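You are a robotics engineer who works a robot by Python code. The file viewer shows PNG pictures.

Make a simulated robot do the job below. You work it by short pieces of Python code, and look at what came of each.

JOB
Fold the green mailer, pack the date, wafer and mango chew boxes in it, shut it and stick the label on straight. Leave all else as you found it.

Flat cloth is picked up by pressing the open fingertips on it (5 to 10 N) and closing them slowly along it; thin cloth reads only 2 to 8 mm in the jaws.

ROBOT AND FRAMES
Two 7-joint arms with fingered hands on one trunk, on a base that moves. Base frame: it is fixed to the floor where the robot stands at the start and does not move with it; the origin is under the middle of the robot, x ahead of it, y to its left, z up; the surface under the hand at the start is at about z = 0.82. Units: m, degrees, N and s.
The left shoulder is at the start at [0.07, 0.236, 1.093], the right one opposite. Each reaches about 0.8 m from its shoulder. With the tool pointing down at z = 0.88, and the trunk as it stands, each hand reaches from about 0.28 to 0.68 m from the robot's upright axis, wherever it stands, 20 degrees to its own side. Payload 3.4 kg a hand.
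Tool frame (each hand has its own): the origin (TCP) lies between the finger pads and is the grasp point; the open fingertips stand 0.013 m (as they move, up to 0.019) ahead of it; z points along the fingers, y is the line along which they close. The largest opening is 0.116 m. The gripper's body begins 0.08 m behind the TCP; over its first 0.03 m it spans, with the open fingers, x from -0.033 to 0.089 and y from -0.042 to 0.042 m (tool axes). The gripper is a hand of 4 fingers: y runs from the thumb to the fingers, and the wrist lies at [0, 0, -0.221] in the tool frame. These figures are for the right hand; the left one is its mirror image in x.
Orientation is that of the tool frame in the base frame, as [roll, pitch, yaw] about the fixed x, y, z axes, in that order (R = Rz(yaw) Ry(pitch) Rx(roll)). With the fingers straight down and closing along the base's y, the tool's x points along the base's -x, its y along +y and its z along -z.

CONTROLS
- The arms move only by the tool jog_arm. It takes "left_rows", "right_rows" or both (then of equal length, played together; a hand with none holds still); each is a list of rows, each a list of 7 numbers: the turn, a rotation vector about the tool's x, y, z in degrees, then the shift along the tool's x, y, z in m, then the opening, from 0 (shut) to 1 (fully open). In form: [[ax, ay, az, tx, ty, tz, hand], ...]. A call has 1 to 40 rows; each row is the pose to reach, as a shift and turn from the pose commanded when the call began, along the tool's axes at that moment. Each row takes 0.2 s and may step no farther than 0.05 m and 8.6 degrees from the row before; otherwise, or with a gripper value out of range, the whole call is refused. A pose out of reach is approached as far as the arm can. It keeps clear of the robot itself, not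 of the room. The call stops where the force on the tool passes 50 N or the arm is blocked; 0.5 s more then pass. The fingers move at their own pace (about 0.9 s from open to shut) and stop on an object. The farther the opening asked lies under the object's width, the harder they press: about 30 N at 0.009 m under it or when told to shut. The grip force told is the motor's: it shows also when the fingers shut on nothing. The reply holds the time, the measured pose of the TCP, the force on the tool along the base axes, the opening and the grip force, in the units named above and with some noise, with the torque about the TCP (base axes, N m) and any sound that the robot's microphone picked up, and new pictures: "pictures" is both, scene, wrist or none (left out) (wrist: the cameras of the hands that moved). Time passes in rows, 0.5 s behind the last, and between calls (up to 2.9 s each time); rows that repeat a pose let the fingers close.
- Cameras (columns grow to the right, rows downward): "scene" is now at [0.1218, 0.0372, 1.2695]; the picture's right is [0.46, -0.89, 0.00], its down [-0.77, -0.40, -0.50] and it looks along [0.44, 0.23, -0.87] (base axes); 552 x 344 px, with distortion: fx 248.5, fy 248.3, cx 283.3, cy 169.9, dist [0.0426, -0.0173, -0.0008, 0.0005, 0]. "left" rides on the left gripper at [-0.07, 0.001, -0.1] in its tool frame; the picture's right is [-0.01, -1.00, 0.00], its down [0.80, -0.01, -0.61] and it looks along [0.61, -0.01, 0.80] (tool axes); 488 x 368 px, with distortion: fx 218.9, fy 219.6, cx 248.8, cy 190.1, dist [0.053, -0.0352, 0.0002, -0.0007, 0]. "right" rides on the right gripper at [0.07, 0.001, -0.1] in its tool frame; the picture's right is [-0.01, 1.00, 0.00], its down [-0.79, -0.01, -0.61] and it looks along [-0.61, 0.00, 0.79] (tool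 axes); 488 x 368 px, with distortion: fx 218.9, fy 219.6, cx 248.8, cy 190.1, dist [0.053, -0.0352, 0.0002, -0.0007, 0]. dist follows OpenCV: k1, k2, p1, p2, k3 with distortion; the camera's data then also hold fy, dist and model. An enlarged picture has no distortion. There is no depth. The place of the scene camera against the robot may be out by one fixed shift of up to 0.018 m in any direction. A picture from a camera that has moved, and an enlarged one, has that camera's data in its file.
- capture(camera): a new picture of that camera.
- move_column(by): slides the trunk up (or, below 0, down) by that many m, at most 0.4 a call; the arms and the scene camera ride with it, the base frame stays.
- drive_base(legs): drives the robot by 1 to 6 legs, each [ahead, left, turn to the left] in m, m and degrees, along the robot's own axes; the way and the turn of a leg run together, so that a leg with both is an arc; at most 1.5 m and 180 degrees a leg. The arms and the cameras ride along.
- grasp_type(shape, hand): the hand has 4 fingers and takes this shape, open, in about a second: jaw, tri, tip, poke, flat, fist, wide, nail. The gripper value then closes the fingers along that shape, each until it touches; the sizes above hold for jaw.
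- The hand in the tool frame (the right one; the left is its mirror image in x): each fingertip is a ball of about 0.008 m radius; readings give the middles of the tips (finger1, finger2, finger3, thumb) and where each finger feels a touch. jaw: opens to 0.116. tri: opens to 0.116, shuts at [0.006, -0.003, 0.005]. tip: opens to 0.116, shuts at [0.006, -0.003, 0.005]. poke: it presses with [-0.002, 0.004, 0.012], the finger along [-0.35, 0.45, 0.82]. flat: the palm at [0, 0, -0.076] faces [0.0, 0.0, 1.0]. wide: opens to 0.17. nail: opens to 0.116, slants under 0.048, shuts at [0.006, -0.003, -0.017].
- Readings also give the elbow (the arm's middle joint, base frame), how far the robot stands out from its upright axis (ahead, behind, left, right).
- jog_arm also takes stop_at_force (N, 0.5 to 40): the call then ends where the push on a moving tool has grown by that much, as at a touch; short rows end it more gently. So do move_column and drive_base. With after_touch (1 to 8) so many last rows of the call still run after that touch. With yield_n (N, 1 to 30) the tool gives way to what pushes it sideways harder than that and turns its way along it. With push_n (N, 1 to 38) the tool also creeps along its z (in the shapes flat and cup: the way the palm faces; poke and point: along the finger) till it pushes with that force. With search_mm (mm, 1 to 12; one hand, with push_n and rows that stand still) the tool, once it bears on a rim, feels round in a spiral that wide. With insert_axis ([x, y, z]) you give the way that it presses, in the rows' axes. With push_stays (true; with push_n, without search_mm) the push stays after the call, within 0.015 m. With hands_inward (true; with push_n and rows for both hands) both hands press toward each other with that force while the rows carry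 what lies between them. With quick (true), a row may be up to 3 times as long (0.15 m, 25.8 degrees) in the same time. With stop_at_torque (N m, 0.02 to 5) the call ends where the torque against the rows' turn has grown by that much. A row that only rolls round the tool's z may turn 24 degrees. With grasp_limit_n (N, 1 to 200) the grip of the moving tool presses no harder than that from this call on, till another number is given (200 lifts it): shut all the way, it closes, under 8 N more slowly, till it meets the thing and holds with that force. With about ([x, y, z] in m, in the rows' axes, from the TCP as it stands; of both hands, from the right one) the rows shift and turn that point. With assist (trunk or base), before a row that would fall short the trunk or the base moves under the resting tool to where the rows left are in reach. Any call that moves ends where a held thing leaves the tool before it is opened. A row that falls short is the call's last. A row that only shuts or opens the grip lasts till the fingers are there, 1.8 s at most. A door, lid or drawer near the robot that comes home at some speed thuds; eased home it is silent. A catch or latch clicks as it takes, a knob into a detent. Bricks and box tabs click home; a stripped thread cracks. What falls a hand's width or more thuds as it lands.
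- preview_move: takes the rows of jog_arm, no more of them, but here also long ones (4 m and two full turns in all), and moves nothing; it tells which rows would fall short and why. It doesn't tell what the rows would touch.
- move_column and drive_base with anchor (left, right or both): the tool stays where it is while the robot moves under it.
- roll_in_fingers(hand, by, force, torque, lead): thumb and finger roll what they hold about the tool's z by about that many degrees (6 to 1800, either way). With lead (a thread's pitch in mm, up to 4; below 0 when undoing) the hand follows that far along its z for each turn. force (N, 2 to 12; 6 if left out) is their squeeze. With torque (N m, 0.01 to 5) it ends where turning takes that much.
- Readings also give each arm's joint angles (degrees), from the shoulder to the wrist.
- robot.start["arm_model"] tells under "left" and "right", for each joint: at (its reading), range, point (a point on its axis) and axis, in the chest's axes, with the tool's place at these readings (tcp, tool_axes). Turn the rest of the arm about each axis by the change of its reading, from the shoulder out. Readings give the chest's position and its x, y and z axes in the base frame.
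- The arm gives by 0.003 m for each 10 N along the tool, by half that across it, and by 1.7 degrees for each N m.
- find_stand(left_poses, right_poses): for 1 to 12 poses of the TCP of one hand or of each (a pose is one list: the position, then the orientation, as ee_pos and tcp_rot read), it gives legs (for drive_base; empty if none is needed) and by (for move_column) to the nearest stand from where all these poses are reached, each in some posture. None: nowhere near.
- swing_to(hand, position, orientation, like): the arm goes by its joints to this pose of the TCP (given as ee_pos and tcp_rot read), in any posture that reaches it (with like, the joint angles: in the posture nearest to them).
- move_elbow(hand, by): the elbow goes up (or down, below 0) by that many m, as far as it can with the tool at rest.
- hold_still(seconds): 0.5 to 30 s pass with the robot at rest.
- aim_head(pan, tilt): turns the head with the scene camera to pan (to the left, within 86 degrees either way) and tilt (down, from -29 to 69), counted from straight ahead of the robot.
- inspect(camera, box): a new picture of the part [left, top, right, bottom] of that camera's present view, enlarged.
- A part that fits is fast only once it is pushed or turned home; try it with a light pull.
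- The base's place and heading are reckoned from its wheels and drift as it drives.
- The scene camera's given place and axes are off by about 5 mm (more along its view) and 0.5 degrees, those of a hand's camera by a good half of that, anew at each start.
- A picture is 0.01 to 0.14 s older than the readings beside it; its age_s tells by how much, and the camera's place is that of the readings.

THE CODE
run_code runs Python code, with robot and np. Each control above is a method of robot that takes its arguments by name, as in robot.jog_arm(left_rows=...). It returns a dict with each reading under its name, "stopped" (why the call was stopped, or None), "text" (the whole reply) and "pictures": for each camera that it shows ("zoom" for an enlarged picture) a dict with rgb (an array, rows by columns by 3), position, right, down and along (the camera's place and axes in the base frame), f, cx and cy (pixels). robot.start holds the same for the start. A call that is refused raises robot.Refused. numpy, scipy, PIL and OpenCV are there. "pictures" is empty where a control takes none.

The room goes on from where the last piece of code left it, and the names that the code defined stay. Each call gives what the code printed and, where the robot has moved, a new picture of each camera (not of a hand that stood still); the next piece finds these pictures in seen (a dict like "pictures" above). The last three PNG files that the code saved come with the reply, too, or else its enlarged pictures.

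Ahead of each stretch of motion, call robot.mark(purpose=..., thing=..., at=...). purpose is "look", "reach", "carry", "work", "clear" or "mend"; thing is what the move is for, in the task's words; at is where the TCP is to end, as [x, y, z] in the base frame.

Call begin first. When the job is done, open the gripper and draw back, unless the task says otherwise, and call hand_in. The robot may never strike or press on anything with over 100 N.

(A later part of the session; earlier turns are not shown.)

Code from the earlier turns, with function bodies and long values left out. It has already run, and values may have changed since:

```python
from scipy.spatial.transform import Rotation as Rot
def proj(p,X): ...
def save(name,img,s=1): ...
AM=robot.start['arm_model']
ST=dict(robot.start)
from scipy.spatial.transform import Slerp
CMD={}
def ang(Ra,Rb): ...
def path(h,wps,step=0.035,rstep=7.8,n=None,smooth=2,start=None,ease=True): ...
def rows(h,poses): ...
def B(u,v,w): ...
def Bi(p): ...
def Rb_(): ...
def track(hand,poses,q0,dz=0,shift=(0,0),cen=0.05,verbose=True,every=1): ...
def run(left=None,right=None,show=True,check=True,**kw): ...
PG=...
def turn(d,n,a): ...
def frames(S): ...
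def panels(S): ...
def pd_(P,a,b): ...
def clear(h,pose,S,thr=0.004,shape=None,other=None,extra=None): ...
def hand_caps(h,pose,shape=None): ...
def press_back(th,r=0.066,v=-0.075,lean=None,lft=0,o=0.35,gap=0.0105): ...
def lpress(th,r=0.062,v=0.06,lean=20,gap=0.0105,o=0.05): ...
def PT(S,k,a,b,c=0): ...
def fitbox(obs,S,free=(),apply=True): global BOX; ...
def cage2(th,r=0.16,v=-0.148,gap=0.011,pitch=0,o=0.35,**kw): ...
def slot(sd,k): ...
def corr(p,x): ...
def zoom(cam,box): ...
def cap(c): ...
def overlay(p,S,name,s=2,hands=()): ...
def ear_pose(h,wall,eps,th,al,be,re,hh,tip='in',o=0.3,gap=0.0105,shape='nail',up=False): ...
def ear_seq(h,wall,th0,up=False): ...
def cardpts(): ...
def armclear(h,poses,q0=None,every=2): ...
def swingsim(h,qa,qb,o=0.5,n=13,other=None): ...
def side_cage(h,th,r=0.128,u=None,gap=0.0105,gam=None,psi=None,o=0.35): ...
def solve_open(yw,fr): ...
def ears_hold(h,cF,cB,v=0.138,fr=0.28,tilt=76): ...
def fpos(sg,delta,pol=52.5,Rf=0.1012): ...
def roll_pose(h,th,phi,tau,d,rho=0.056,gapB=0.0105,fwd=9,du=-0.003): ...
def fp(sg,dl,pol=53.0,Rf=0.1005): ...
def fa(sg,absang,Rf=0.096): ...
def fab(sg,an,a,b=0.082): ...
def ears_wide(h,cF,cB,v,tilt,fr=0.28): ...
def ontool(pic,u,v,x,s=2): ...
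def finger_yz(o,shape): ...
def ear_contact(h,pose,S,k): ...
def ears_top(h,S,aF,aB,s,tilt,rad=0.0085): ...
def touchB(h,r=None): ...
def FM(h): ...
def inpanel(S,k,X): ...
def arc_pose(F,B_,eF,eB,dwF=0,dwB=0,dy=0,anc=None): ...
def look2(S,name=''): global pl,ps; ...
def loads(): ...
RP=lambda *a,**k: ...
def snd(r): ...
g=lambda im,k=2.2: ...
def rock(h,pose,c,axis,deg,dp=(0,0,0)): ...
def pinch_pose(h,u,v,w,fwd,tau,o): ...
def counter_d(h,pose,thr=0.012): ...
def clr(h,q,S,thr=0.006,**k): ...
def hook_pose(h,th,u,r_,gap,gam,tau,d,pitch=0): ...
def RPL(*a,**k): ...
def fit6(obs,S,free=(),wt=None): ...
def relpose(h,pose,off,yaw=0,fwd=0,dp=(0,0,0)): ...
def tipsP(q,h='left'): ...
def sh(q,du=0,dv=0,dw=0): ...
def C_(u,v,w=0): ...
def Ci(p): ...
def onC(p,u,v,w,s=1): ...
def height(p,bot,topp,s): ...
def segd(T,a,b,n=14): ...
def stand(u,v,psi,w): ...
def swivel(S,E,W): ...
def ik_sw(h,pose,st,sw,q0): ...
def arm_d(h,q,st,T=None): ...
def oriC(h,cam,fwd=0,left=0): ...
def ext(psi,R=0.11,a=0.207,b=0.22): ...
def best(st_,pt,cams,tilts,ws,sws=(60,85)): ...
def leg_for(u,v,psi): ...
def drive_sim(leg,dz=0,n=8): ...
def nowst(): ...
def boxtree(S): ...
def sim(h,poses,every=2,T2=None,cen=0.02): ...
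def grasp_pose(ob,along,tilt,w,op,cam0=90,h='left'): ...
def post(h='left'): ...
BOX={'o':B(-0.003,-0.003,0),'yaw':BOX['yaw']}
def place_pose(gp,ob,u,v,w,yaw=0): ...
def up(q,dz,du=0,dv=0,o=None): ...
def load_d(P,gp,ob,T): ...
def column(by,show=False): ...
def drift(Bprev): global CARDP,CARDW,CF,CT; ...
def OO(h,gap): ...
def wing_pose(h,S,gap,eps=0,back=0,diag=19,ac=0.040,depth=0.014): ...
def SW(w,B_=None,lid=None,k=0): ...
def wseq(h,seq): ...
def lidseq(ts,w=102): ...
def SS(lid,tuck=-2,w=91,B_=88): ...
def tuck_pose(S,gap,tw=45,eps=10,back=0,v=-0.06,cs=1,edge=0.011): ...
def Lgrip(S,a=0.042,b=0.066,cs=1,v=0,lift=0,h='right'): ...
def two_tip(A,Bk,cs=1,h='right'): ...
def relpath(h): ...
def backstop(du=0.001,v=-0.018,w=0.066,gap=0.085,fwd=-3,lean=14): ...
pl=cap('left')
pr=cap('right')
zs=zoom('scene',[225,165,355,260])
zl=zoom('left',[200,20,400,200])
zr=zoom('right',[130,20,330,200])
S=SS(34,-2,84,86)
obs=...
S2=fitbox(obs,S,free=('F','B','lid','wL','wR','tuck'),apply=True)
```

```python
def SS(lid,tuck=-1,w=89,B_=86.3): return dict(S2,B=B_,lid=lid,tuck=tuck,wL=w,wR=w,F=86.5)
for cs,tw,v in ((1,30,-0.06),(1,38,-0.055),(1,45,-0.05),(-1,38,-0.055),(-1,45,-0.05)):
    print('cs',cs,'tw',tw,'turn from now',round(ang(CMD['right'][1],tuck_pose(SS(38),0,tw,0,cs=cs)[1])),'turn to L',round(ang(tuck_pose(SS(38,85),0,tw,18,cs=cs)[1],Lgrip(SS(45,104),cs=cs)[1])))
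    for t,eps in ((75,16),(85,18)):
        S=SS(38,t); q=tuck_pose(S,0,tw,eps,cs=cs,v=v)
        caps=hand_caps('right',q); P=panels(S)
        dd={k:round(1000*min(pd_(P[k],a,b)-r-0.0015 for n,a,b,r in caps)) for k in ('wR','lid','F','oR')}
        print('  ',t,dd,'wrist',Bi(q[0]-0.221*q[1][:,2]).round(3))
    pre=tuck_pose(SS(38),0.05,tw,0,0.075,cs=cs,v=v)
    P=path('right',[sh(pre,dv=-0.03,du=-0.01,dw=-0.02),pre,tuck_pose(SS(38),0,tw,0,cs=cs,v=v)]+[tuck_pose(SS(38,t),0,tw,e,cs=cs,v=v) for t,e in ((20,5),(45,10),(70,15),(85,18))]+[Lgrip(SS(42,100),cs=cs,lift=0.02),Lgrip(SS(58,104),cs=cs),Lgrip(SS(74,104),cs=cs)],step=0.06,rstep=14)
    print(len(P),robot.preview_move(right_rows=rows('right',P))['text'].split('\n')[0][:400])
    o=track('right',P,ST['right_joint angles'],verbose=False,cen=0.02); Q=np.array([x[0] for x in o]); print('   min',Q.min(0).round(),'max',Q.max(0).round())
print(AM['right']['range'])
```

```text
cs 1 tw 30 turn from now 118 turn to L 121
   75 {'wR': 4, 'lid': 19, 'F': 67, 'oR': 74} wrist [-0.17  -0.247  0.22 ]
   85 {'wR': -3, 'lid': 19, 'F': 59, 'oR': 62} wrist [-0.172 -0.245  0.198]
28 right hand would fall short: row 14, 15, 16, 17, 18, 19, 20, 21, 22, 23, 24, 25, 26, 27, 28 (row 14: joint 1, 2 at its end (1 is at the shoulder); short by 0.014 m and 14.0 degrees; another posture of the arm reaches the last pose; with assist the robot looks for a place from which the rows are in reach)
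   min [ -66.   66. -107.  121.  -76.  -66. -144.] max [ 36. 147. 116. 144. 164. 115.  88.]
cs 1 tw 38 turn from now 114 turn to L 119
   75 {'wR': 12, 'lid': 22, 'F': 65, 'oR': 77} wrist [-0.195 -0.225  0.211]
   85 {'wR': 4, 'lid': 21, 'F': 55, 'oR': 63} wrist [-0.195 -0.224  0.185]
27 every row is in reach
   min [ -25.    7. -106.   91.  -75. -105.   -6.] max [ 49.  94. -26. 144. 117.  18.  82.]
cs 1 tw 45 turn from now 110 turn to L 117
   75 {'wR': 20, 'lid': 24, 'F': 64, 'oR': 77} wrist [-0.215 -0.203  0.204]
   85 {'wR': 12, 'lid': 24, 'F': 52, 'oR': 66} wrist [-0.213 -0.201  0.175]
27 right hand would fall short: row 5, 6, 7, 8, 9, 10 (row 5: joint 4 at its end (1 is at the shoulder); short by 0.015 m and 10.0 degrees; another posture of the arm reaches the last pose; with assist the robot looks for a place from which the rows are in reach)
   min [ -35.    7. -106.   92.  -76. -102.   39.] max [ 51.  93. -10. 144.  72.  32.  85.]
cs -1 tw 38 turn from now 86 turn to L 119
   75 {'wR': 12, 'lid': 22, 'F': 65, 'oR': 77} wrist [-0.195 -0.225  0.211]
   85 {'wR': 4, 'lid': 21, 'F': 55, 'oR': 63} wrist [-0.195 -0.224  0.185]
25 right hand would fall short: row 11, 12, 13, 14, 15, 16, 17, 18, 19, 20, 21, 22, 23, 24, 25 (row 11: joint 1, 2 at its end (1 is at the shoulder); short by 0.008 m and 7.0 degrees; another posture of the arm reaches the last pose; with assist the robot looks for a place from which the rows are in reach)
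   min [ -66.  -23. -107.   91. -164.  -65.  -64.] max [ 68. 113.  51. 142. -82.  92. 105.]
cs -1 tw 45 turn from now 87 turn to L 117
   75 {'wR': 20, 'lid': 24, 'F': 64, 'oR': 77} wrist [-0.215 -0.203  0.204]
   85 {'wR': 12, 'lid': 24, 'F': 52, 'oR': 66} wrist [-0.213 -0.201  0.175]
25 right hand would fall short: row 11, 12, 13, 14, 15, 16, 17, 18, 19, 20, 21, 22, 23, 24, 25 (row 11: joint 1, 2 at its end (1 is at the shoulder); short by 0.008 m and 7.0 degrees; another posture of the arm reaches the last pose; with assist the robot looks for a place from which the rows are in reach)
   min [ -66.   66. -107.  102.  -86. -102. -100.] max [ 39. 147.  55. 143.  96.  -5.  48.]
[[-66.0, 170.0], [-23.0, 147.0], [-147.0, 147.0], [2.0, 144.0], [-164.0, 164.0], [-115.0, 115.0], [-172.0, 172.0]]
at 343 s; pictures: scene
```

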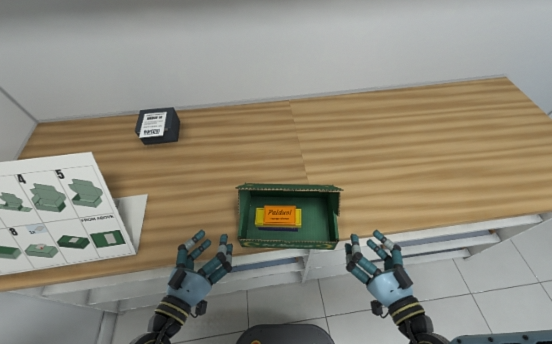

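```python
for cs,tw,v,e0,e1 in ((1,10,-0.092,12,26),(1,20,-0.085,12,24),(1,28,-0.075,15,24),(1,33,-0.068,18,22)):
    print('cs',cs,'tw',tw,'turn from now',round(ang(CMD['right'][1],tuck_pose(SS(38),0,tw,e0,cs=cs)[1])),'turn to L',round(ang(tuck_pose(SS(38,78),0,tw,e1,cs=cs)[1],Lgrip(SS(45,104),cs=cs)[1])))
    for t in (70,78,85):
        S=SS(38,t); q=tuck_pose(S,0,tw,e1,cs=cs,v=v)
        caps=hand_caps('right',q); P=panels(S)
        dd={k:round(1000*min(pd_(P[k],a,b)-r-0.0015 for n,a,b,r in caps)) for k in ('wR','lid')}
        print('  ',t,dd,'wrist',Bi(q[0]-0.221*q[1][:,2]).round(3))
    gq=tuck_pose(SS(38),0,tw,e0,cs=cs,v=v); pre=tuck_pose(SS(38),0.05,tw,e0,cs=cs,v=-0.15)
    P=path('right',[pre,gq]+[tuck_pose(SS(38,t),0,tw,e0+(e1-e0)*t/78,cs=cs,v=v) for t in (20,40,60,78)]+[Lgrip(SS(42,100),cs=cs,lift=0.02),Lgrip(SS(58,104),cs=cs),Lgrip(SS(74,104),cs=cs)],step=0.06,rstep=14)
    print(len(P),robot.preview_move(right_rows=rows('right',P))['text'].split('\n')[0][:400])
    o=track('right',P,ST['right_joint angles'],verbose=False,cen=0.02); Q=np.array([x[0] for x in o]); print('   min',Q.min(0).round(),'max',Q.max(0).round())
    if tw==20:
        for x in o[::2]: print('      ',x[0].round(),Bi(x[3][3]).round(2))
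```

```text
cs 1 tw 10 turn from now 127 turn to L 118
   70 {'wR': 5, 'lid': 15} wrist [-0.105 -0.291  0.288]
   78 {'wR': 1, 'lid': 15} wrist [-0.115 -0.291  0.273]
   85 {'wR': -3, 'lid': 15} wrist [-0.121 -0.291  0.259]
28 every row is in reach
   min [ -13.   16. -122.   92.  -76. -100. -100.] max [ 80.  86. -20. 134. 148.  -7.  86.]
cs 1 tw 20 turn from now 123 turn to L 115
   70 {'wR': 8, 'lid': 16} wrist [-0.138 -0.278  0.272]
   78 {'wR': 3, 'lid': 16} wrist [-0.145 -0.278  0.253]
   85 {'wR': -2, 'lid': 16} wrist [-0.149 -0.278  0.236]
27 right hand would fall short: row 20, 21, 22, 23, 24, 25, 26, 27 (row 20: joint 3, 5 at its end (1 is at the shoulder); short by 0.01 m and 11.0 degrees; another posture of the arm reaches the last pose; with assist the robot looks for a place from which the rows are in reach)
   min [ -14.  -21. -147.   91.  -75.  -68. -102.] max [137.  86. -26. 136. 164.  42. 109.]
       [  26.   66. -107.  121.  -75.  -65.   54.] [-0.3  -0.48  0.4 ]
       [ 32.  79. -98. 134. -51. -39.  62.] [-0.31 -0.5   0.46]
       [ 45.  86. -93. 135.   6. -14.  40.] [-0.32 -0.51  0.49]
       [ 59.  84. -94. 124. 122. -22. -45.] [-0.3  -0.51  0.5 ]
       [ 41.  76. -70. 109. 144. -46. -43.] [-0.28 -0.5   0.46]
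       [ 33.  65. -59. 109. 132. -44. -28.] [-0.26 -0.47  0.42]
       [ 18.  68. -49. 118. 125. -32. -52.] [-0.3  -0.48  0.41]
       [ -3.  64. -36. 120. 121. -22. -84.] [-0.34 -0.48  0.39]
       [ -5.  62. -41. 122. 107.  -7. -87.] [-0.34 -0.47  0.38]
       [  95.   48. -142.  131.  164.   37.  -82.] [-0.16 -0.42  0.52]
       [ 136.  -18. -147.  130.  164.   29.    8.] [-0.17 -0.13  0.69]
       [ 120.   -0. -146.  106.  103.  -26.   77.] [-0.11 -0.21  0.64]
       [  96.   10. -123.   91.   96.  -58.   80.] [-0.09 -0.25  0.54]
       [  80.   13. -119.  104.   51.  -68.  109.] [-0.09 -0.27  0.46]
cs 1 tw 28 turn from now 119 turn to L 112
   70 {'wR': 12, 'lid': 18} wrist [-0.165 -0.256  0.266]
   78 {'wR': 5, 'lid': 18} wrist [-0.171 -0.256  0.243]
   85 {'wR': 0, 'lid': 18} wrist [-0.173 -0.256  0.222]
26 right hand would fall short: row 19, 20, 21, 22, 23, 24, 25, 26 (row 19: joint 3, 5 at its end (1 is at the shoulder); short by 0.008 m and 8.0 degrees; another posture of the arm reaches the last pose; with assist the robot looks for a place from which the rows are in reach)
   min [ -23.  -23. -147.   91.  -74.  -68. -104.] max [139.  86. -22. 139. 164.  50. 109.]
cs 1 tw 33 turn from now 118 turn to L 111
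   70 {'wR': 13, 'lid': 19} wrist [-0.18  -0.243  0.254]
   78 {'wR': 5, 'lid': 19} wrist [-0.184 -0.243  0.229]
   85 {'wR': -3, 'lid': 19} wrist [-0.185 -0.243  0.207]
26 every row is in reach
   min [ -18.   15. -106.   91.  -74. -102.  -15.] max [ 56.  85. -33. 140. 127.   7.  85.]
at 343 s; pictures: scene
```

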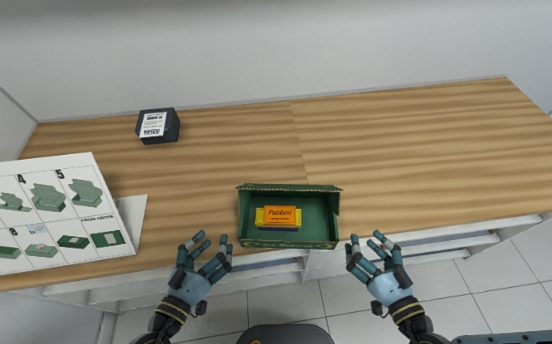

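```python
def tuckplan(cs,tw,v,e0,e1,tmax=80,lam=38):
    gq=tuck_pose(SS(lam),0,tw,e0,cs=cs,v=v)
    pre=tuck_pose(SS(lam),0.045,tw,e0,cs=cs,v=v); dd=Rb_()@frames(SS(lam))['tuck'][1]; dep=0.011+0.038*np.cos(np.radians(tw))+0.018
    pre=(pre[0]+dd*dep+Rb_()@np.array([0,-0.01,0]),pre[1],pre[2])
    mid=(B(-0.125,-0.15,0.22),Slerp([0,1],Rot.from_matrix([CMD['right'][1],pre[1]]))(0.5).as_matrix(),pre[2])
    A=path('right',[mid,pre,(gq[0],gq[1],0.2)],step=0.06,rstep=12,ease=False)
    Bq=[tuck_pose(SS(lam,t),0,tw,e0+(e1-e0)*t/tmax,cs=cs,v=v) for t in np.linspace(0,tmax,8)]
    e=Bq[-1]; d2=Rb_()@frames(SS(lam,45))['tuck'][1]
    L0=Lgrip(SS(42,104),cs=cs); L0=sh(L0,du=-0.03,dw=0.05)
    C=path('right',[(e[0]+d2*0.06+np.array([0,0,0.02]),e[1],0.4),L0,Lgrip(SS(58,104),cs=cs),Lgrip(SS(74,104),cs=cs)],start=e,step=0.06,rstep=12,ease=False)
    return A,Bq,C
res=[]
for cs in (1,-1):
  for tw,v in ((45,-0.04),(55,-0.02),(55,0.01),(65,0.0)):
    for e0,e1 in ((0,15),(15,22)):
        A,Bq,C=tuckplan(cs,tw,v,e0,e1); P=A+Bq+C
        o=track('right',P,ST['right_joint angles'],verbose=False,cen=0.02); Q=np.array([x[0] for x in o])
        S=SS(38,80); caps=hand_caps('right',Bq[-1]); PN=panels(S)
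        dd={k:round(1000*min(pd_(PN[k],a,b)-r-0.0015 for n,a,b,r in caps)) for k in ('wR','F')}
        print(cs,tw,v,e0,e1,'n',len(A),len(C),'q4max',Q[:,3].max().round(),'q6max',Q[:,5].max().round(),'q6min',Q[:,5].min().round(),'q7',Q[:,6].min().round(),Q[:,6].max().round(),'travel',np.abs(np.diff(Q,axis=0)).sum().round(),'err',round(1000*max(x[1] for x in o)),dd,robot.preview_move(right_rows=rows('right',P))['text'].split('\n')[0][:130])
```

```text
1 45 -0.04 0 15 n 11 14 q4max 144.0 q6max 33.0 q6min -106.0 q7 32.0 95.0 travel 1691.0 err 98 {'wR': 22, 'F': 56} right hand would fall short: row 4, 5, 6, 7, 8, 9, 10, 11, 12, 13 (row 4: joint 4 at its end (1 is at the shoulder); short by 0.00
1 45 -0.04 15 22 n 11 14 q4max 144.0 q6max -17.0 q6min -107.0 q7 35.0 111.0 travel 1613.0 err 112 {'wR': 25, 'F': 61} right hand would fall short: row 4, 5, 6, 7, 8, 9, 10, 11, 12, 13, 14 (row 4: joint 4 at its end (1 is at the shoulder); short by 
1 55 -0.02 0 15 n 10 14 q4max 144.0 q6max -42.0 q6min -107.0 q7 43.0 112.0 travel 1321.0 err 113 {'wR': 48, 'F': 54} right hand would fall short: row 4, 5, 6, 7, 8, 9, 10, 11, 12, 13 (row 4: joint 4 at its end (1 is at the shoulder); short by 0.01
1 55 -0.02 15 22 n 11 14 q4max 144.0 q6max -45.0 q6min -108.0 q7 43.0 99.0 travel 1365.0 err 121 {'wR': 50, 'F': 58} right hand would fall short: row 4, 5, 6, 7, 8, 9, 10, 11, 12, 13, 14, 15 (row 4: joint 4 at its end (1 is at the shoulder); short
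1 55 0.01 0 15 n 10 14 q4max 144.0 q6max -44.0 q6min -108.0 q7 40.0 107.0 travel 1322.0 err 105 {'wR': 73, 'F': 54} right hand would fall short: row 4, 5, 6, 7, 8, 9, 10, 11, 12, 13 (row 4: joint 4 at its end (1 is at the shoulder); short by 0.01
1 55 0.01 15 22 n 11 14 q4max 144.0 q6max -48.0 q6min -110.0 q7 41.0 95.0 travel 1351.0 err 116 {'wR': 76, 'F': 58} right hand would fall short: row 4, 5, 6, 7, 8, 9, 10, 11, 12, 13, 14 (row 4: joint 4 at its end (1 is at the shoulder); short by 
1 65 0.0 0 15 n 10 14 q4max 144.0 q6max -61.0 q6min -115.0 q7 17.0 106.0 travel 1178.0 err 96 {'wR': 75, 'F': 52} right hand would fall short: row 4, 5, 6, 7, 8, 9, 10, 11, 12, 13 (row 4: joint 4 at its end (1 is at the shoulder); short by 0.01
1 65 0.0 15 22 n 10 13 q4max 144.0 q6max -66.0 q6min -115.0 q7 16.0 98.0 travel 1209.0 err 110 {'wR': 76, 'F': 57} right hand would fall short: row 4, 5, 6, 7, 8, 9, 10, 11, 12, 13 (row 4: joint 4 at its end (1 is at the shoulder); short by 0.02
-1 45 -0.04 0 15 n 9 14 q4max 144.0 q6max -16.0 q6min -98.0 q7 -126.0 45.0 travel 1559.0 err 26 {'wR': 22, 'F': 56} right hand would fall short: row 6, 7, 8 (row 6: joint 4 at its end (1 is at the shoulder); short by 0.033 m and 10.0 degrees; ano
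-1 45 -0.04 15 22 n 9 14 q4max 144.0 q6max -8.0 q6min -100.0 q7 -141.0 46.0 travel 1877.0 err 0 {'wR': 25, 'F': 61} right hand would fall short: row 14, 15, 16, 17, 18, 19, 20, 21, 22, 23, 24, 25, 26, 27, 28, 29, 30, 31 (row 14: joint 1, 2 at its
-1 55 -0.02 0 15 n 9 14 q4max 144.0 q6max -29.0 q6min -101.0 q7 -121.0 43.0 travel 1375.0 err 64 {'wR': 48, 'F': 54} right hand would fall short: row 5, 6, 7, 8, 9, 10 (row 5: joint 4 at its end (1 is at the shoulder); short by 0.032 m and 10.0 de
-1 55 -0.02 15 22 n 9 14 q4max 144.0 q6max -16.0 q6min -101.0 q7 -122.0 44.0 travel 1502.0 err 36 {'wR': 50, 'F': 58} right hand would fall short: row 5, 6, 7, 8, 9 (row 5: joint 4 at its end (1 is at the shoulder); short by 0.033 m and 10.0 degree
-1 55 0.01 0 15 n 9 14 q4max 144.0 q6max -31.0 q6min -102.0 q7 -121.0 43.0 travel 1342.0 err 61 {'wR': 58, 'F': 54} right hand would fall short: row 5, 6, 7, 8, 9, 10 (row 5: joint 4 at its end (1 is at the shoulder); short by 0.037 m and 10.0 de
-1 55 0.01 15 22 n 9 14 q4max 144.0 q6max -18.0 q6min -101.0 q7 -121.0 44.0 travel 1450.0 err 35 {'wR': 68, 'F': 58} right hand would fall short: row 5, 6, 7, 8, 9 (row 5: joint 4 at its end (1 is at the shoulder); short by 0.039 m and 11.0 degree
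-1 65 0.0 0 15 n 9 14 q4max 144.0 q6max -38.0 q6min -107.0 q7 -124.0 41.0 travel 1361.0 err 87 {'wR': 71, 'F': 52} right hand would fall short: row 4, 5, 6, 7, 8, 9, 10, 11, 12 (row 4: joint 4 at its end (1 is at the shoulder); short by 0.008 m 
-1 65 0.0 15 22 n 9 13 q4max 144.0 q6max -27.0 q6min -106.0 q7 -122.0 42.0 travel 1428.0 err 67 {'wR': 76, 'F': 57} right hand would fall short: row 4, 5, 6, 7, 8, 9, 10, 11, 12, 13, 14 (row 4: joint 4 at its end (1 is at the shoulder); short by
at 343 s; pictures: scene
```

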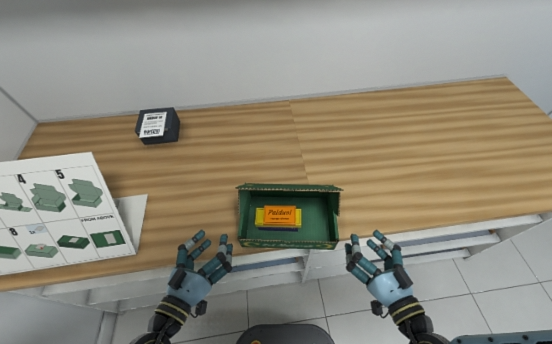

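```python
import time
def rv(R,a): return Rb_()@Rot.from_rotvec(np.radians(a)).as_matrix()@Rb_().T@R
def slp(Ra,Rb2,t): return Slerp([0,1],Rot.from_matrix([Ra,Rb2]))(t).as_matrix()
def tplan(x,tmax=76,lam=38,step=0.06,rstep=14):
    cs,tw,e0,e1,cl=x['cs'],x['tw'],x['e0'],x['e1'],x['cl']; v=np.interp(tw,[0,10,20,30],[-0.097,-0.092,-0.085,-0.075])
    gq=tuck_pose(SS(lam),0,tw,e0,cs=cs,v=v); pre=tuck_pose(SS(lam),0.045,tw,e0,cs=cs,v=-0.145)
    mid=(B(*x['pm']),rv(slp(CMD['right'][1],pre[1],0.5),x['am']),pre[2])
    A=path('right',[mid,pre,(gq[0],gq[1],0.2)],step=step,rstep=rstep,ease=False)
    Bq=[tuck_pose(SS(lam,t),0,tw,e0+(e1-e0)*t/tmax,cs=cs,v=v) for t in np.linspace(0,tmax,6)[1:]]
    out=tuck_pose(SS(lam,55),0.05,tw,e1,cs=cs,v=-0.14)
    L0=sh(Lgrip(SS(44,104),cs=cl),du=-0.02,dw=0.05)
    m2=(B(-0.07,-0.11,0.265),rv(slp(out[1],L0[1],0.5),x['a2']),0.5)
    C=path('right',[out,m2,L0,Lgrip(SS(58,104),cs=cl),Lgrip(SS(74,104),cs=cl)],start=Bq[-1],step=step,rstep=rstep,ease=False)
    return A,Bq,C
LIM=np.array(AM['right']['range'])
def tcost(x,verbose=False):
    A,Bq,C=tplan(x); P=A+Bq+C
    o=track('right',P,ST['right_joint angles'],verbose=False,cen=0.02); Q=np.array([ST['right_joint angles']]+[y[0] for y in o]); dQ=np.abs(np.diff(Q,axis=0))
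    marg=np.minimum(Q-LIM[:,0],LIM[:,1]-Q).min(0)
    c=(dQ@np.array([1.5,1.5,1.5,1,0.7,0.7,0.5])).sum()+15*len(P)+40*np.maximum(0,8-marg).sum()+5*np.maximum(0,dQ-28).sum()+20000*max(y[1] for y in o)
    if verbose:
        for i,y in enumerate(o): print(i,y[0].round().astype(int).tolist(),Bi(y[3][3]).round(2),'A' if i<len(A) else 'B' if i<len(A)+len(Bq) else 'C')
    return c,len(P),marg.round().astype(int).tolist(),int(dQ.max())
rng=np.random.default_rng(1); R_=[]; t0=time.time()
while time.time()-t0<100:
    x=dict(cs=int(rng.choice([1,-1])),cl=int(rng.choice([1,-1])),tw=float(rng.uniform(0,25)),e0=float(rng.uniform(-5,25)),e1=float(rng.uniform(20,28)),pm=np.array([rng.uniform(-0.09,-0.02),rng.uniform(-0.23,-0.17),rng.uniform(0.16,0.23)]),am=rng.normal(0,16,3),a2=rng.normal(0,14,3))
    R_.append((tcost(x),x))
R_.sort(key=lambda t:t[0][0]); print(len(R_))
for c,x in R_[:8]: print(round(c[0]),c[1:],{k:(np.round(v,2).tolist()) for k,v in x.items()})
```

```text
89
1697 (29, [87, 39, 34, 5, 31, 28, 51], 33) {'cs': 1, 'cl': -1, 'tw': 8.62, 'e0': 2.29, 'e1': 27.12, 'pm': [-0.08, -0.18, 0.18], 'am': [-23.08, -30.84, -21.5], 'a2': [-23.35, -0.45, -4.65]}
1843 (28, [65, 39, 23, 13, 30, 29, 34], 34) {'cs': 1, 'cl': -1, 'tw': 22.12, 'e0': 11.64, 'e1': 25.89, 'pm': [-0.04, -0.18, 0.18], 'am': [21.78, 30.07, 8.18], 'a2': [12.33, -8.49, -6.74]}
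1974 (30, [50, 41, 36, 6, 23, 23, 66], 37) {'cs': 1, 'cl': -1, 'tw': 17.62, 'e0': 11.36, 'e1': 23.71, 'pm': [-0.06, -0.19, 0.18], 'am': [-16.14, 35.13, 15.23], 'a2': [8.09, -4.96, -2.99]}
1979 (28, [61, 41, 36, 4, 26, 19, 66], 38) {'cs': 1, 'cl': -1, 'tw': 1.17, 'e0': 23.53, 'e1': 21.66, 'pm': [-0.06, -0.17, 0.18], 'am': [-33.67, -12.5, 5.35], 'a2': [-6.87, 9.3, 10.88]}
2090 (29, [51, 41, 36, 6, 20, 23, 66], 49) {'cs': 1, 'cl': -1, 'tw': 12.47, 'e0': 7.73, 'e1': 24.61, 'pm': [-0.02, -0.2, 0.22], 'am': [-11.22, 2.21, -4.65], 'a2': [20.14, 0.0, 4.53]}
2133 (30, [45, 41, 36, 2, 30, 22, 57], 31) {'cs': 1, 'cl': -1, 'tw': 21.13, 'e0': 23.16, 'e1': 20.18, 'pm': [-0.08, -0.21, 0.17], 'am': [-18.02, 1.53, -2.86], 'a2': [2.84, -22.48, 25.37]}
2197 (28, [53, 41, 36, 12, 21, 23, 67], 64) {'cs': 1, 'cl': -1, 'tw': 8.54, 'e0': 11.31, 'e1': 21.57, 'pm': [-0.02, -0.22, 0.18], 'am': [-11.02, 2.31, -3.06], 'a2': [11.93, 0.47, 0.19]}
2229 (28, [58, 41, 36, 7, 26, 24, 65], 63) {'cs': 1, 'cl': -1, 'tw': 7.96, 'e0': 24.48, 'e1': 23.09, 'pm': [-0.03, -0.19, 0.22], 'am': [-10.33, 1.15, 14.48], 'a2': [9.12, 12.99, -8.09]}
at 343 s; pictures: none, as the robot has not moved
```

```python
def refine(x,T):
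    best=tcost(x)[0]; t0=time.time()
    while time.time()-t0<T:
        y=dict(x); y['am']=x['am']+rng.normal(0,7,3)*(rng.random()<0.6); y['a2']=x['a2']+rng.normal(0,7,3)*(rng.random()<0.6)
        y['tw']=float(np.clip(x['tw']+rng.normal(0,3),5,26)); y['e0']=float(np.clip(x['e0']+rng.normal(0,3),0,20)); y['pm']=np.clip(x['pm']+rng.normal(0,0.008,3),[-0.09,-0.24,0.15],[-0.01,-0.175,0.24])
        c=tcost(y)[0]
        if c<best: best,x=c,y
    return best,x
b1,x1=refine(R_[0][1],55); b2,x2=refine(R_[1][1],55)
for b,x in ((b1,x1),(b2,x2)):
    print(round(b),{k:(np.round(v,3).tolist()) for k,v in x.items()}); print(tcost(x,True))
```

```text
1476 {'cs': 1, 'cl': -1, 'tw': 8.396, 'e0': 6.119, 'e1': 27.125, 'pm': [-0.079, -0.175, 0.164], 'am': [-21.061, -36.671, -26.172], 'a2': [-24.236, -0.895, 4.388]}
0 [24, 63, -105, 120, -75, -72, 60] [-0.3  -0.47  0.39] A
1 [22, 63, -100, 125, -69, -73, 67] [-0.3  -0.47  0.39] A
2 [25, 72, -97, 132, -61, -60, 74] [-0.31 -0.49  0.42] A
3 [28, 79, -93, 136, -53, -43, 81] [-0.31 -0.5   0.46] A
4 [32, 85, -88, 136, -44, -25, 89] [-0.32 -0.51  0.48] A
5 [35, 87, -83, 133, -39, -7, 98] [-0.32 -0.51  0.49] A
6 [35, 86, -77, 126, -29, 11, 101] [-0.32 -0.51  0.49] A
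7 [37, 83, -75, 117, -25, 27, 108] [-0.31 -0.51  0.48] A
8 [40, 77, -74, 108, -20, 42, 114] [-0.29 -0.5   0.46] A
9 [42, 70, -75, 97, -16, 56, 120] [-0.27 -0.48  0.44] A
10 [44, 65, -77, 100, -18, 49, 123] [-0.25 -0.47  0.43] A
11 [41, 66, -75, 103, -22, 47, 111] [-0.26 -0.47  0.43] B
12 [39, 68, -73, 106, -27, 43, 99] [-0.26 -0.48  0.43] B
13 [36, 69, -72, 110, -31, 36, 87] [-0.27 -0.48  0.43] B
14 [32, 71, -70, 114, -34, 28, 74] [-0.28 -0.49  0.43] B
15 [24, 71, -66, 116, -34, 19, 57] [-0.29 -0.49  0.43] B
16 [33, 76, -70, 115, -36, 29, 74] [-0.29 -0.5   0.45] C
17 [40, 77, -73, 113, -43, 39, 89] [-0.29 -0.5   0.46] C
18 [48, 73, -74, 114, -58, 48, 100] [-0.27 -0.49  0.46] C
19 [55, 68, -74, 115, -68, 59, 106] [-0.24 -0.48  0.46] C
20 [62, 62, -75, 114, -75, 70, 109] [-0.21 -0.46  0.46] C
21 [68, 55, -78, 114, -79, 80, 111] [-0.18 -0.44  0.46] C
22 [75, 48, -83, 113, -81, 88, 111] [-0.15 -0.41  0.48] C
23 [78, 39, -87, 106, -83, 87, 101] [-0.13 -0.38  0.48] C
24 [80, 30, -91, 100, -85, 87, 90] [-0.11 -0.34  0.48] C
25 [81, 21, -94, 92, -87, 86, 79] [-0.1  -0.3   0.48] C
26 [79, 18, -98, 93, -96, 80, 78] [-0.09 -0.29  0.47] C
27 [76, 18, -105, 98, -113, 73, 88] [-0.1  -0.29  0.45] C
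28 [74, 16, -113, 104, -133, 72, 105] [-0.1  -0.28  0.44] C
(np.float64(1476.4211104155606), 29, [88, 39, 34, 8, 31, 27, 49], 19)
1494 {'cs': 1, 'cl': -1, 'tw': 10.485, 'e0': 6.172, 'e1': 25.891, 'pm': [-0.045, -0.199, 0.183], 'am': [23.317, 41.604, 12.364], 'a2': [25.394, -3.428, 4.594]}
0 [29, 70, -107, 123, -73, -57, 59] [-0.3  -0.49  0.42] A
1 [32, 77, -103, 128, -66, -42, 66] [-0.31 -0.5   0.45] A
2 [35, 83, -98, 130, -59, -26, 74] [-0.32 -0.51  0.47] A
3 [37, 86, -93, 128, -56, -9, 85] [-0.32 -0.51  0.49] A
4 [30, 86, -79, 123, -38, 8, 80] [-0.32 -0.51  0.49] A
5 [34, 84, -78, 116, -36, 24, 90] [-0.31 -0.51  0.48] A
6 [36, 79, -76, 106, -32, 39, 97] [-0.3  -0.5   0.47] A
7 [38, 74, -76, 96, -28, 53, 104] [-0.28 -0.49  0.45] A
8 [40, 71, -75, 92, -23, 60, 112] [-0.27 -0.49  0.44] A
9 [42, 71, -75, 98, -17, 55, 122] [-0.27 -0.49  0.44] A
10 [44, 66, -77, 102, -19, 47, 125] [-0.25 -0.47  0.43] A
11 [41, 67, -75, 105, -23, 44, 112] [-0.26 -0.48  0.43] B
12 [38, 69, -73, 108, -27, 40, 99] [-0.27 -0.48  0.43] B
13 [34, 70, -71, 111, -30, 33, 86] [-0.28 -0.48  0.43] B
14 [29, 71, -68, 114, -31, 26, 71] [-0.29 -0.49  0.43] B
15 [19, 70, -62, 116, -30, 19, 52] [-0.3  -0.49  0.42] B
16 [29, 76, -68, 115, -32, 27, 71] [-0.3  -0.5   0.45] C
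17 [34, 77, -69, 113, -34, 37, 77] [-0.29 -0.5   0.46] C
18 [36, 74, -67, 111, -38, 45, 71] [-0.28 -0.49  0.45] C
19 [39, 71, -66, 109, -42, 53, 65] [-0.27 -0.49  0.44] C
20 [42, 68, -65, 108, -46, 60, 59] [-0.26 -0.48  0.44] C
21 [47, 63, -65, 107, -53, 66, 59] [-0.24 -0.47  0.43] C
22 [55, 54, -70, 106, -66, 71, 66] [-0.2  -0.44  0.43] C
23 [63, 45, -75, 103, -76, 77, 71] [-0.16 -0.41  0.43] C
24 [70, 35, -81, 99, -83, 82, 73] [-0.13 -0.36  0.45] C
25 [76, 23, -89, 93, -88, 86, 74] [-0.1  -0.31  0.46] C
26 [77, 18, -95, 92, -97, 83, 77] [-0.1  -0.29  0.46] C
27 [74, 18, -102, 97, -114, 75, 87] [-0.1  -0.29  0.44] C
28 [73, 16, -112, 104, -133, 73, 104] [-0.1  -0.28  0.44] C
(np.float64(1493.6070607139927), 29, [85, 39, 35, 14, 31, 29, 47], 19)
at 343 s; pictures: none, as the robot has not moved
```

```python
X=x2; tw,e0,e1=X['tw'],X['e0'],X['e1']; vP=-0.092
pre=tuck_pose(SS(38),0.045,tw,e0,v=-0.145)
mid=(B(*X['pm']),rv(slp(CMD['right'][1],pre[1],0.5),X['am']),pre[2])
P=path('right',[mid,pre],step=0.04,rstep=8.2)
for q in P: print(Bi(q[0]).round(3),clear('right',q,S2,0.02))
print(robot.preview_move(right_rows=rows('right',P))['text'].split('\n')[0])
o=track('right',P,ST['right_joint angles'],verbose=False,cen=0.02); print(np.array([y[0] for y in o])[::2].round())
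```

```text
[-0.096 -0.174  0.133] 
[-0.092 -0.176  0.137] 
[-0.088 -0.177  0.141] 
[-0.085 -0.179  0.144] 
[-0.081 -0.181  0.148] 
[-0.077 -0.183  0.152] 
[-0.073 -0.185  0.156] 
[-0.069 -0.187  0.159] 
[-0.065 -0.189  0.163] 
[-0.061 -0.191  0.167] 
[-0.058 -0.193  0.17 ] 
[-0.054 -0.195  0.174] 
[-0.05  -0.197  0.178] 
[-0.046 -0.199  0.182] 
[-0.04  -0.183  0.204] 
[-0.032 -0.16   0.234] 
[-0.029 -0.149  0.249] 
every row is in reach
[[  25.   65. -107.  119.  -78.  -66.   54.]
 [  26.   74. -100.  126.  -69.  -48.   62.]
 [  29.   82.  -93.  130.  -60.  -29.   71.]
 [  31.   86.  -86.  128.  -55.   -9.   84.]
 [  21.   85.  -68.  121.  -41.   13.   86.]
 [  25.   81.  -66.  111.  -37.   32.   96.]
 [  29.   75.  -65.   99.  -33.   51.  104.]
 [  33.   70.  -66.   92.  -27.   61.  115.]
 [  35.   70.  -67.   98.  -20.   56.  125.]]
at 343 s; pictures: scene
```

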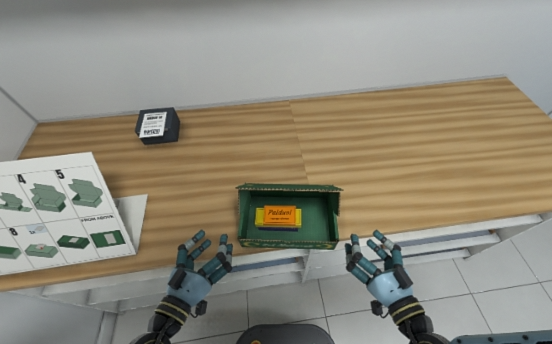

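```python
robot.mark(purpose='reach',thing="green mailer's tuck flap",at=tuck_pose(SS(38),0,tw,e0,v=vP)[0].tolist())
r=run(right=P); snd(r)
ps=cap('scene'); pr=cap('right'); overlay(ps,S2,'s.png'); overlay(pr,S2,'r.png')
```

```text
t=347.8 stopped=None
 left: p=[0.2153, 0.1571, 0.9524] rpy=[127.3, -70.9, 44.1] F=[-0.3, 0.3, 0.0] M=[0.01, 0.02, -0.02] open=0.0448 grip=0.0 q=[-15.2, 58.5, -61.6, 116.4, -91.5, -50.8, 48.2] elb=[-0.1194, 0.4024, 1.1834]
 right: p=[0.3313, -0.1531, 1.0697] rpy=[111.7, -55.2, 167.9] F=[-0.6, 0.2, -0.3] M=[0.0, -0.01, -0.04] open=0.045 grip=0.1 q=[13.0, 64.3, -37.9, 98.8, -34.3, 60.4, 134.2] elb=[0.0989, -0.5033, 1.2201]
 right joints allow a turn about the tool's z of: [40.0, -320.0]
  err right [ 0.9 -2.9  0.8] 0.2
SOUND: []
at 348 s; pictures: scene, right, s.png, r.png
```

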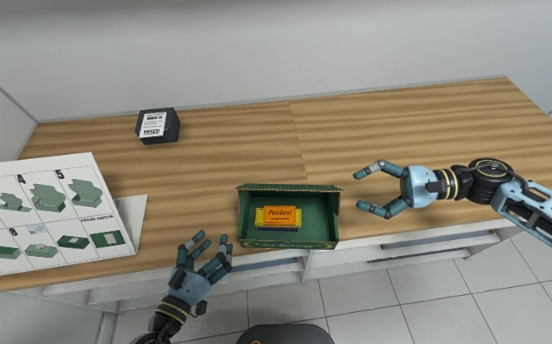

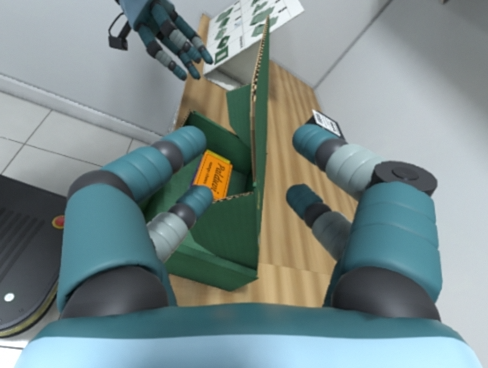

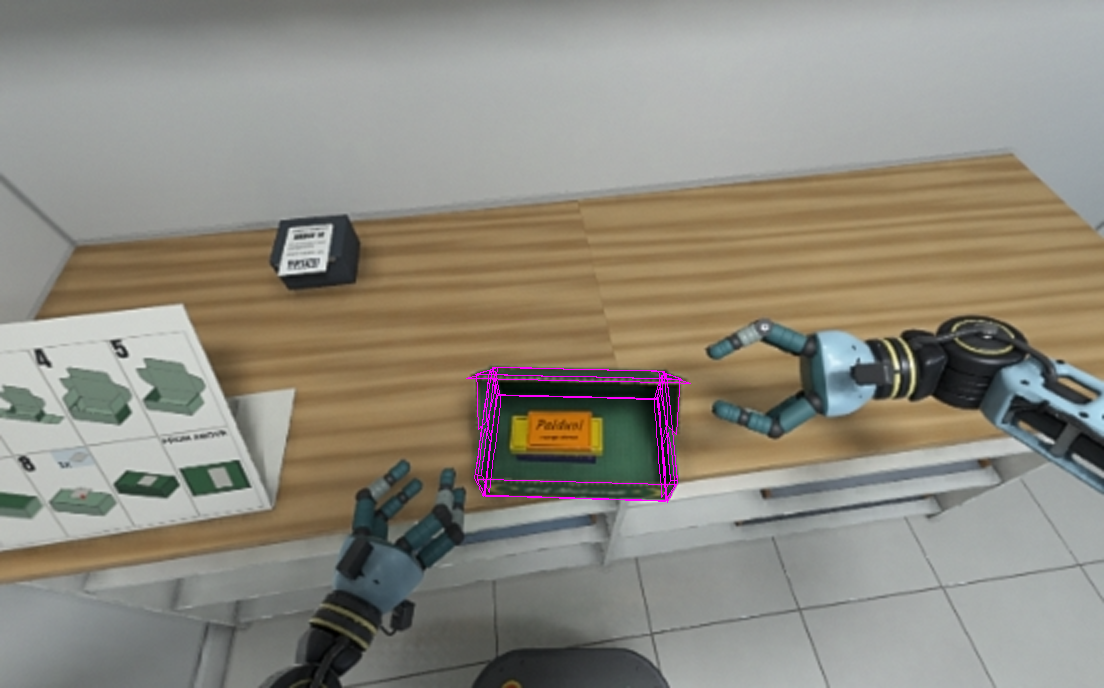

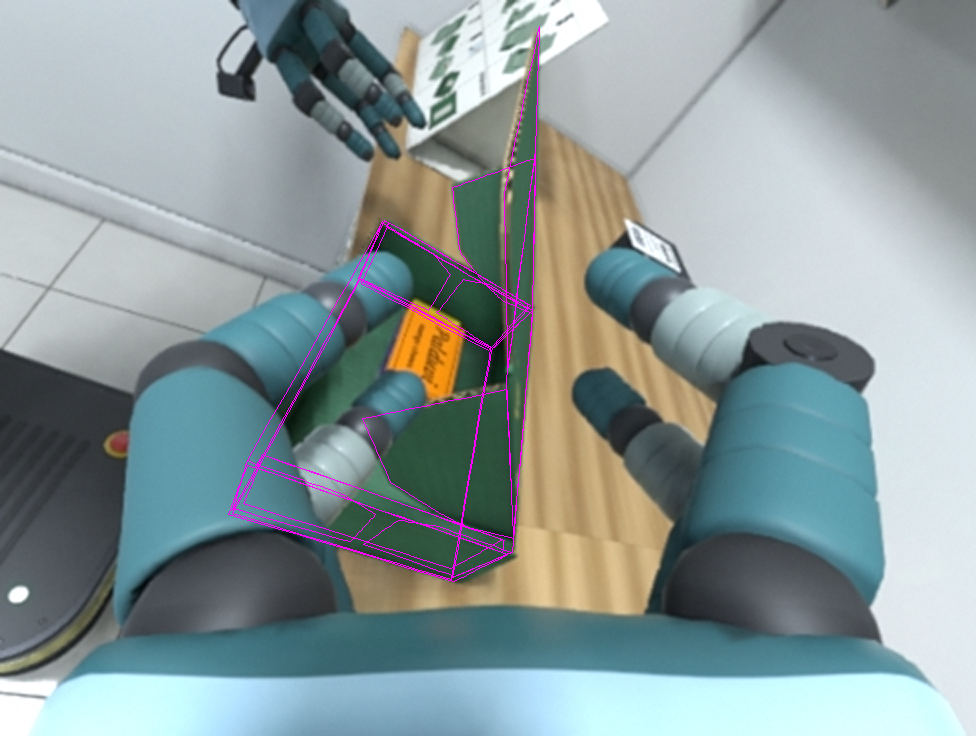

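```python
vP=-0.090
gq=tuck_pose(SS(38),0.02,tw,e0,v=vP)
P=path('right',[gq],step=0.02,n=4)+[(gq[0],gq[1],0.0)]*2
r=run(right=P,grasp_limit_n=20); snd(r)
print(FM('right'),[None if t is None else t.round(3).tolist() for t in touchB('right')])
T=touchB('right'); 
if all(t is not None for t in T):
    o,d,e,n,_=frames(SS(38))['tuck']; print([(round((t-o)@d,4),round((t-o)@n,4)) for t in T])
    ts=[3,9,16,23,30,37,43,46]
    P=[tuck_pose(SS(38,t),0,tw,e0+(e1-e0)*t/76,v=vP) for t in ts]
    robot.mark(purpose='work',thing="fold the green mailer's tuck flap",at=tuck_pose(SS(38,76),0,tw,e1,v=vP)[0].tolist())
    r=run(right=P); snd(r); print(FM('right'),[None if t is None else t.round(3).tolist() for t in touchB('right')])
    ps=cap('scene'); pr=cap('right'); pl=cap('left'); Sx=SS(38,44); overlay(ps,Sx,'s.png'); overlay(pr,Sx,'r.png'); overlay(pl,Sx,'l.png')
```

```text
t=351.1 stopped=None
 left: p=[0.2152, 0.1574, 0.9524] rpy=[127.1, -70.9, 44.1] F=[-0.3, 0.1, 0.2] M=[0.02, -0.04, 0.01] open=0.0448 grip=0.0 q=[-15.2, 58.5, -61.6, 116.4, -91.6, -50.9, 48.2] elb=[-0.1194, 0.4024, 1.1834]
 right: p=[0.325, -0.0971, 1.07] rpy=[111.5, -55.0, 167.9] F=[-0.5, 1.7, 0.8] M=[0.02, -0.02, -0.05] open=0.0 grip=19.9 q=[16.7, 59.1, -42.5, 102.7, -40.2, 52.9, 139.5] elb=[0.1106, -0.4902, 1.2011]
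 left_mean force: [0.02, 0.22, 0.01]
 right_mean force: [0.49, 0.58, 0.32]
 right_touch: [[0.0192, 0.0017, 0.0042], [-0.0189, 0.002, 0.0049], [-0.0191, -0.0008, 0.0038], [0.0182, -0.0017, 0.0024]]
 right joints allow a turn about the tool's z of: [40.0, -330.0]
  err right [ 0.7 -1.6  1.1] 0.3
SOUND: []
(array([-0.3,  1.7,  0.8]), array([ 0.02, -0.02, -0.05])) [[-0.037, -0.088, 0.266], [-0.016, -0.094, 0.235], [-0.018, -0.095, 0.233], [-0.039, -0.09, 0.263]]
[(np.float64(0.0628), np.float64(-0.0026)), (np.float64(0.0252), np.float64(-0.003)), (np.float64(0.0252), np.float64(-0.0004)), (np.float64(0.0622), np.float64(0.0006))]
t=353.5 stopped=None
 left: p=[0.2151, 0.1571, 0.9525] rpy=[127.1, -70.9, 44.1] F=[-0.9, 0.0, 0.6] M=[-0.04, 0.01, -0.01] open=0.0448 grip=0.0 q=[-15.2, 58.5, -61.6, 116.4, -91.5, -50.8, 48.2] elb=[-0.1194, 0.4024, 1.1834]
 right: p=[0.306, -0.0991, 1.0409] rpy=[109.5, -10.0, 176.2] F=[-0.8, 0.2, 0.5] M=[0.24, 0.32, 0.17] open=0.0 grip=20.4 q=[6.0, 61.9, -37.0, 111.5, -51.3, 42.1, 100.7] elb=[0.0846, -0.4993, 1.2066]
 right_touch: [[0.0185, 0.0027, 0.005], [-0.0188, -0.0005, 0.0048], [-0.0179, -0.0054, 0.0043], [0.0191, -0.0017, 0.0021]]
 right joints allow a turn about the tool's z of: [130.0, -280.0]
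  err right [ 0.9 -1.6  0.4] 0.7
SOUND: []
(array([-0.8,  0.3,  0.5]), array([0.27, 0.29, 0.17])) [[-0.064, -0.087, 0.225], [-0.029, -0.094, 0.216], [-0.031, -0.096, 0.211], [-0.066, -0.091, 0.222]]
at 353 s; pictures: scene, right, s.png, r.png, l.png
```

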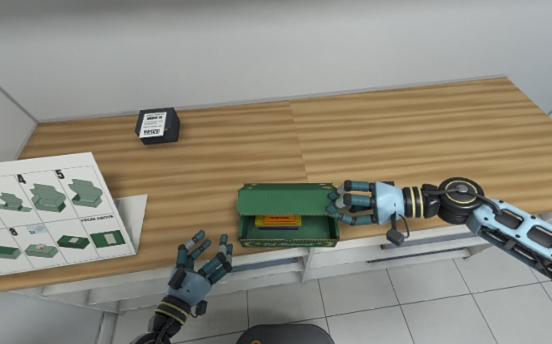

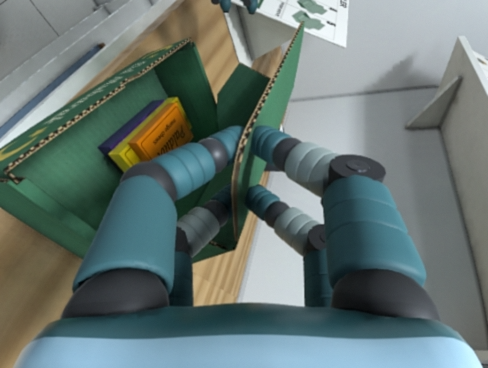

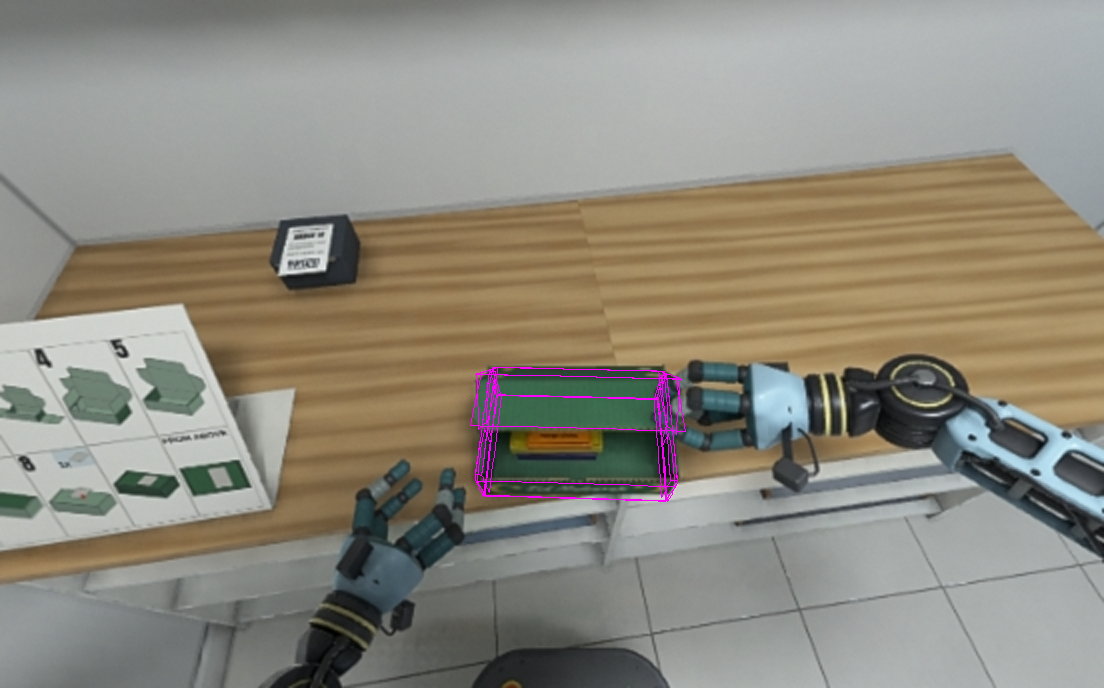

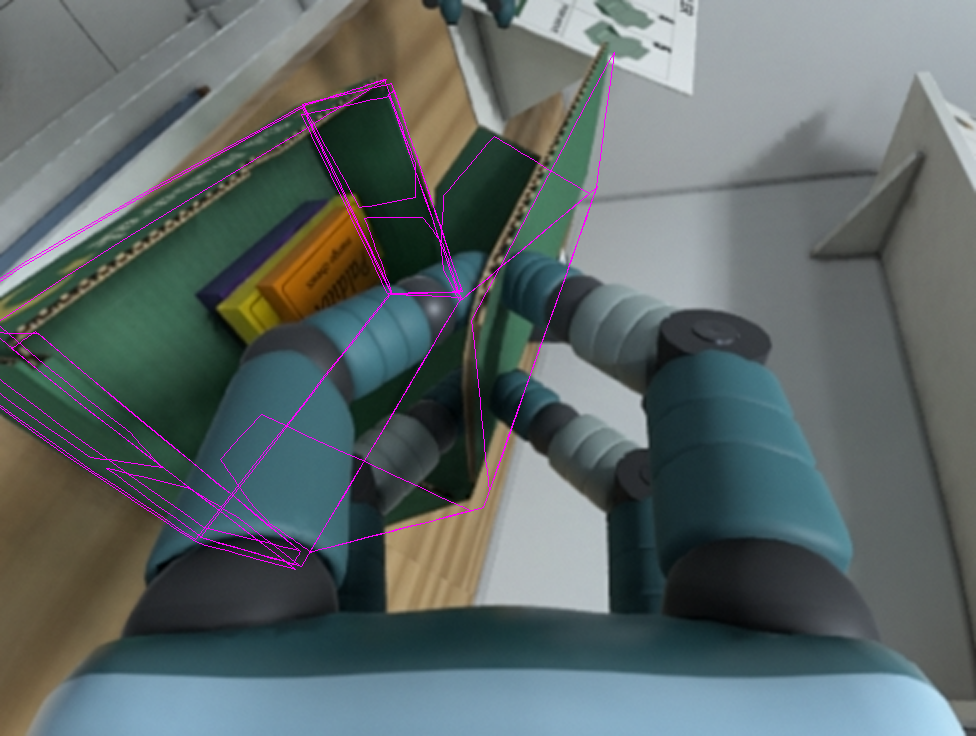

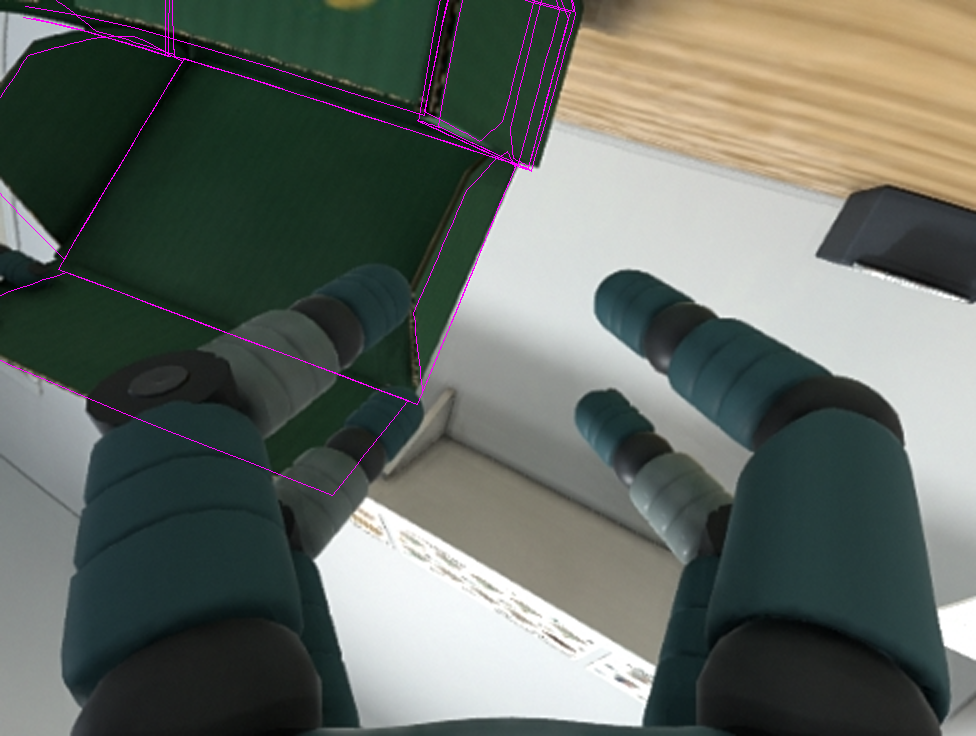

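```python
ts=[50,57,64,71,77,80]
P=[tuck_pose(SS(38.5,t),0,tw,min(25,e0+(e1-e0)*t/76),v=vP) for t in ts]
r=run(right=P); snd(r); print(FM('right'),[None if t is None else t.round(3).tolist() for t in touchB('right')])
ps=cap('scene'); pr=cap('right'); pl=cap('left'); Sx=SS(39.5,72); overlay(ps,Sx,'s.png'); overlay(pr,Sx,'r.png'); overlay(pl,Sx,'l.png')
```

```text
t=355.8 stopped=None
 left: p=[0.2148, 0.157, 0.9526] rpy=[127.1, -70.9, 44.1] F=[0.4, -1.0, 0.1] M=[-0.01, 0.0, -0.02] open=0.0448 grip=0.1 q=[-15.2, 58.5, -61.6, 116.4, -91.5, -50.8, 48.2] elb=[-0.1194, 0.4024, 1.1834]
 right: p=[0.3071, -0.0973, 1.0143] rpy=[109.7, 24.1, 175.0] F=[-1.4, -1.3, 0.9] M=[0.16, 0.25, 0.17] open=0.0 grip=20.4 q=[-9.9, 56.9, -27.7, 114.7, -57.5, 29.8, 65.5] elb=[0.0419, -0.4947, 1.1834]
 right_touch: [[0.019, 0.0023, 0.005], [-0.0181, -0.0015, 0.0046], [-0.02, -0.0039, 0.003], [0.0179, -0.0018, 0.0024]]
 right joints allow a turn about the tool's z of: [200.0, -250.0]
  err right [ 0.7 -0.1  0.2] 0.6
SOUND: []
(array([-1.5, -1.1,  0.9]), array([0.19, 0.23, 0.17])) [[-0.062, -0.085, 0.187], [-0.028, -0.094, 0.199], [-0.026, -0.096, 0.198], [-0.061, -0.089, 0.185]]
at 356 s; pictures: scene, right, s.png, r.png, l.png
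```

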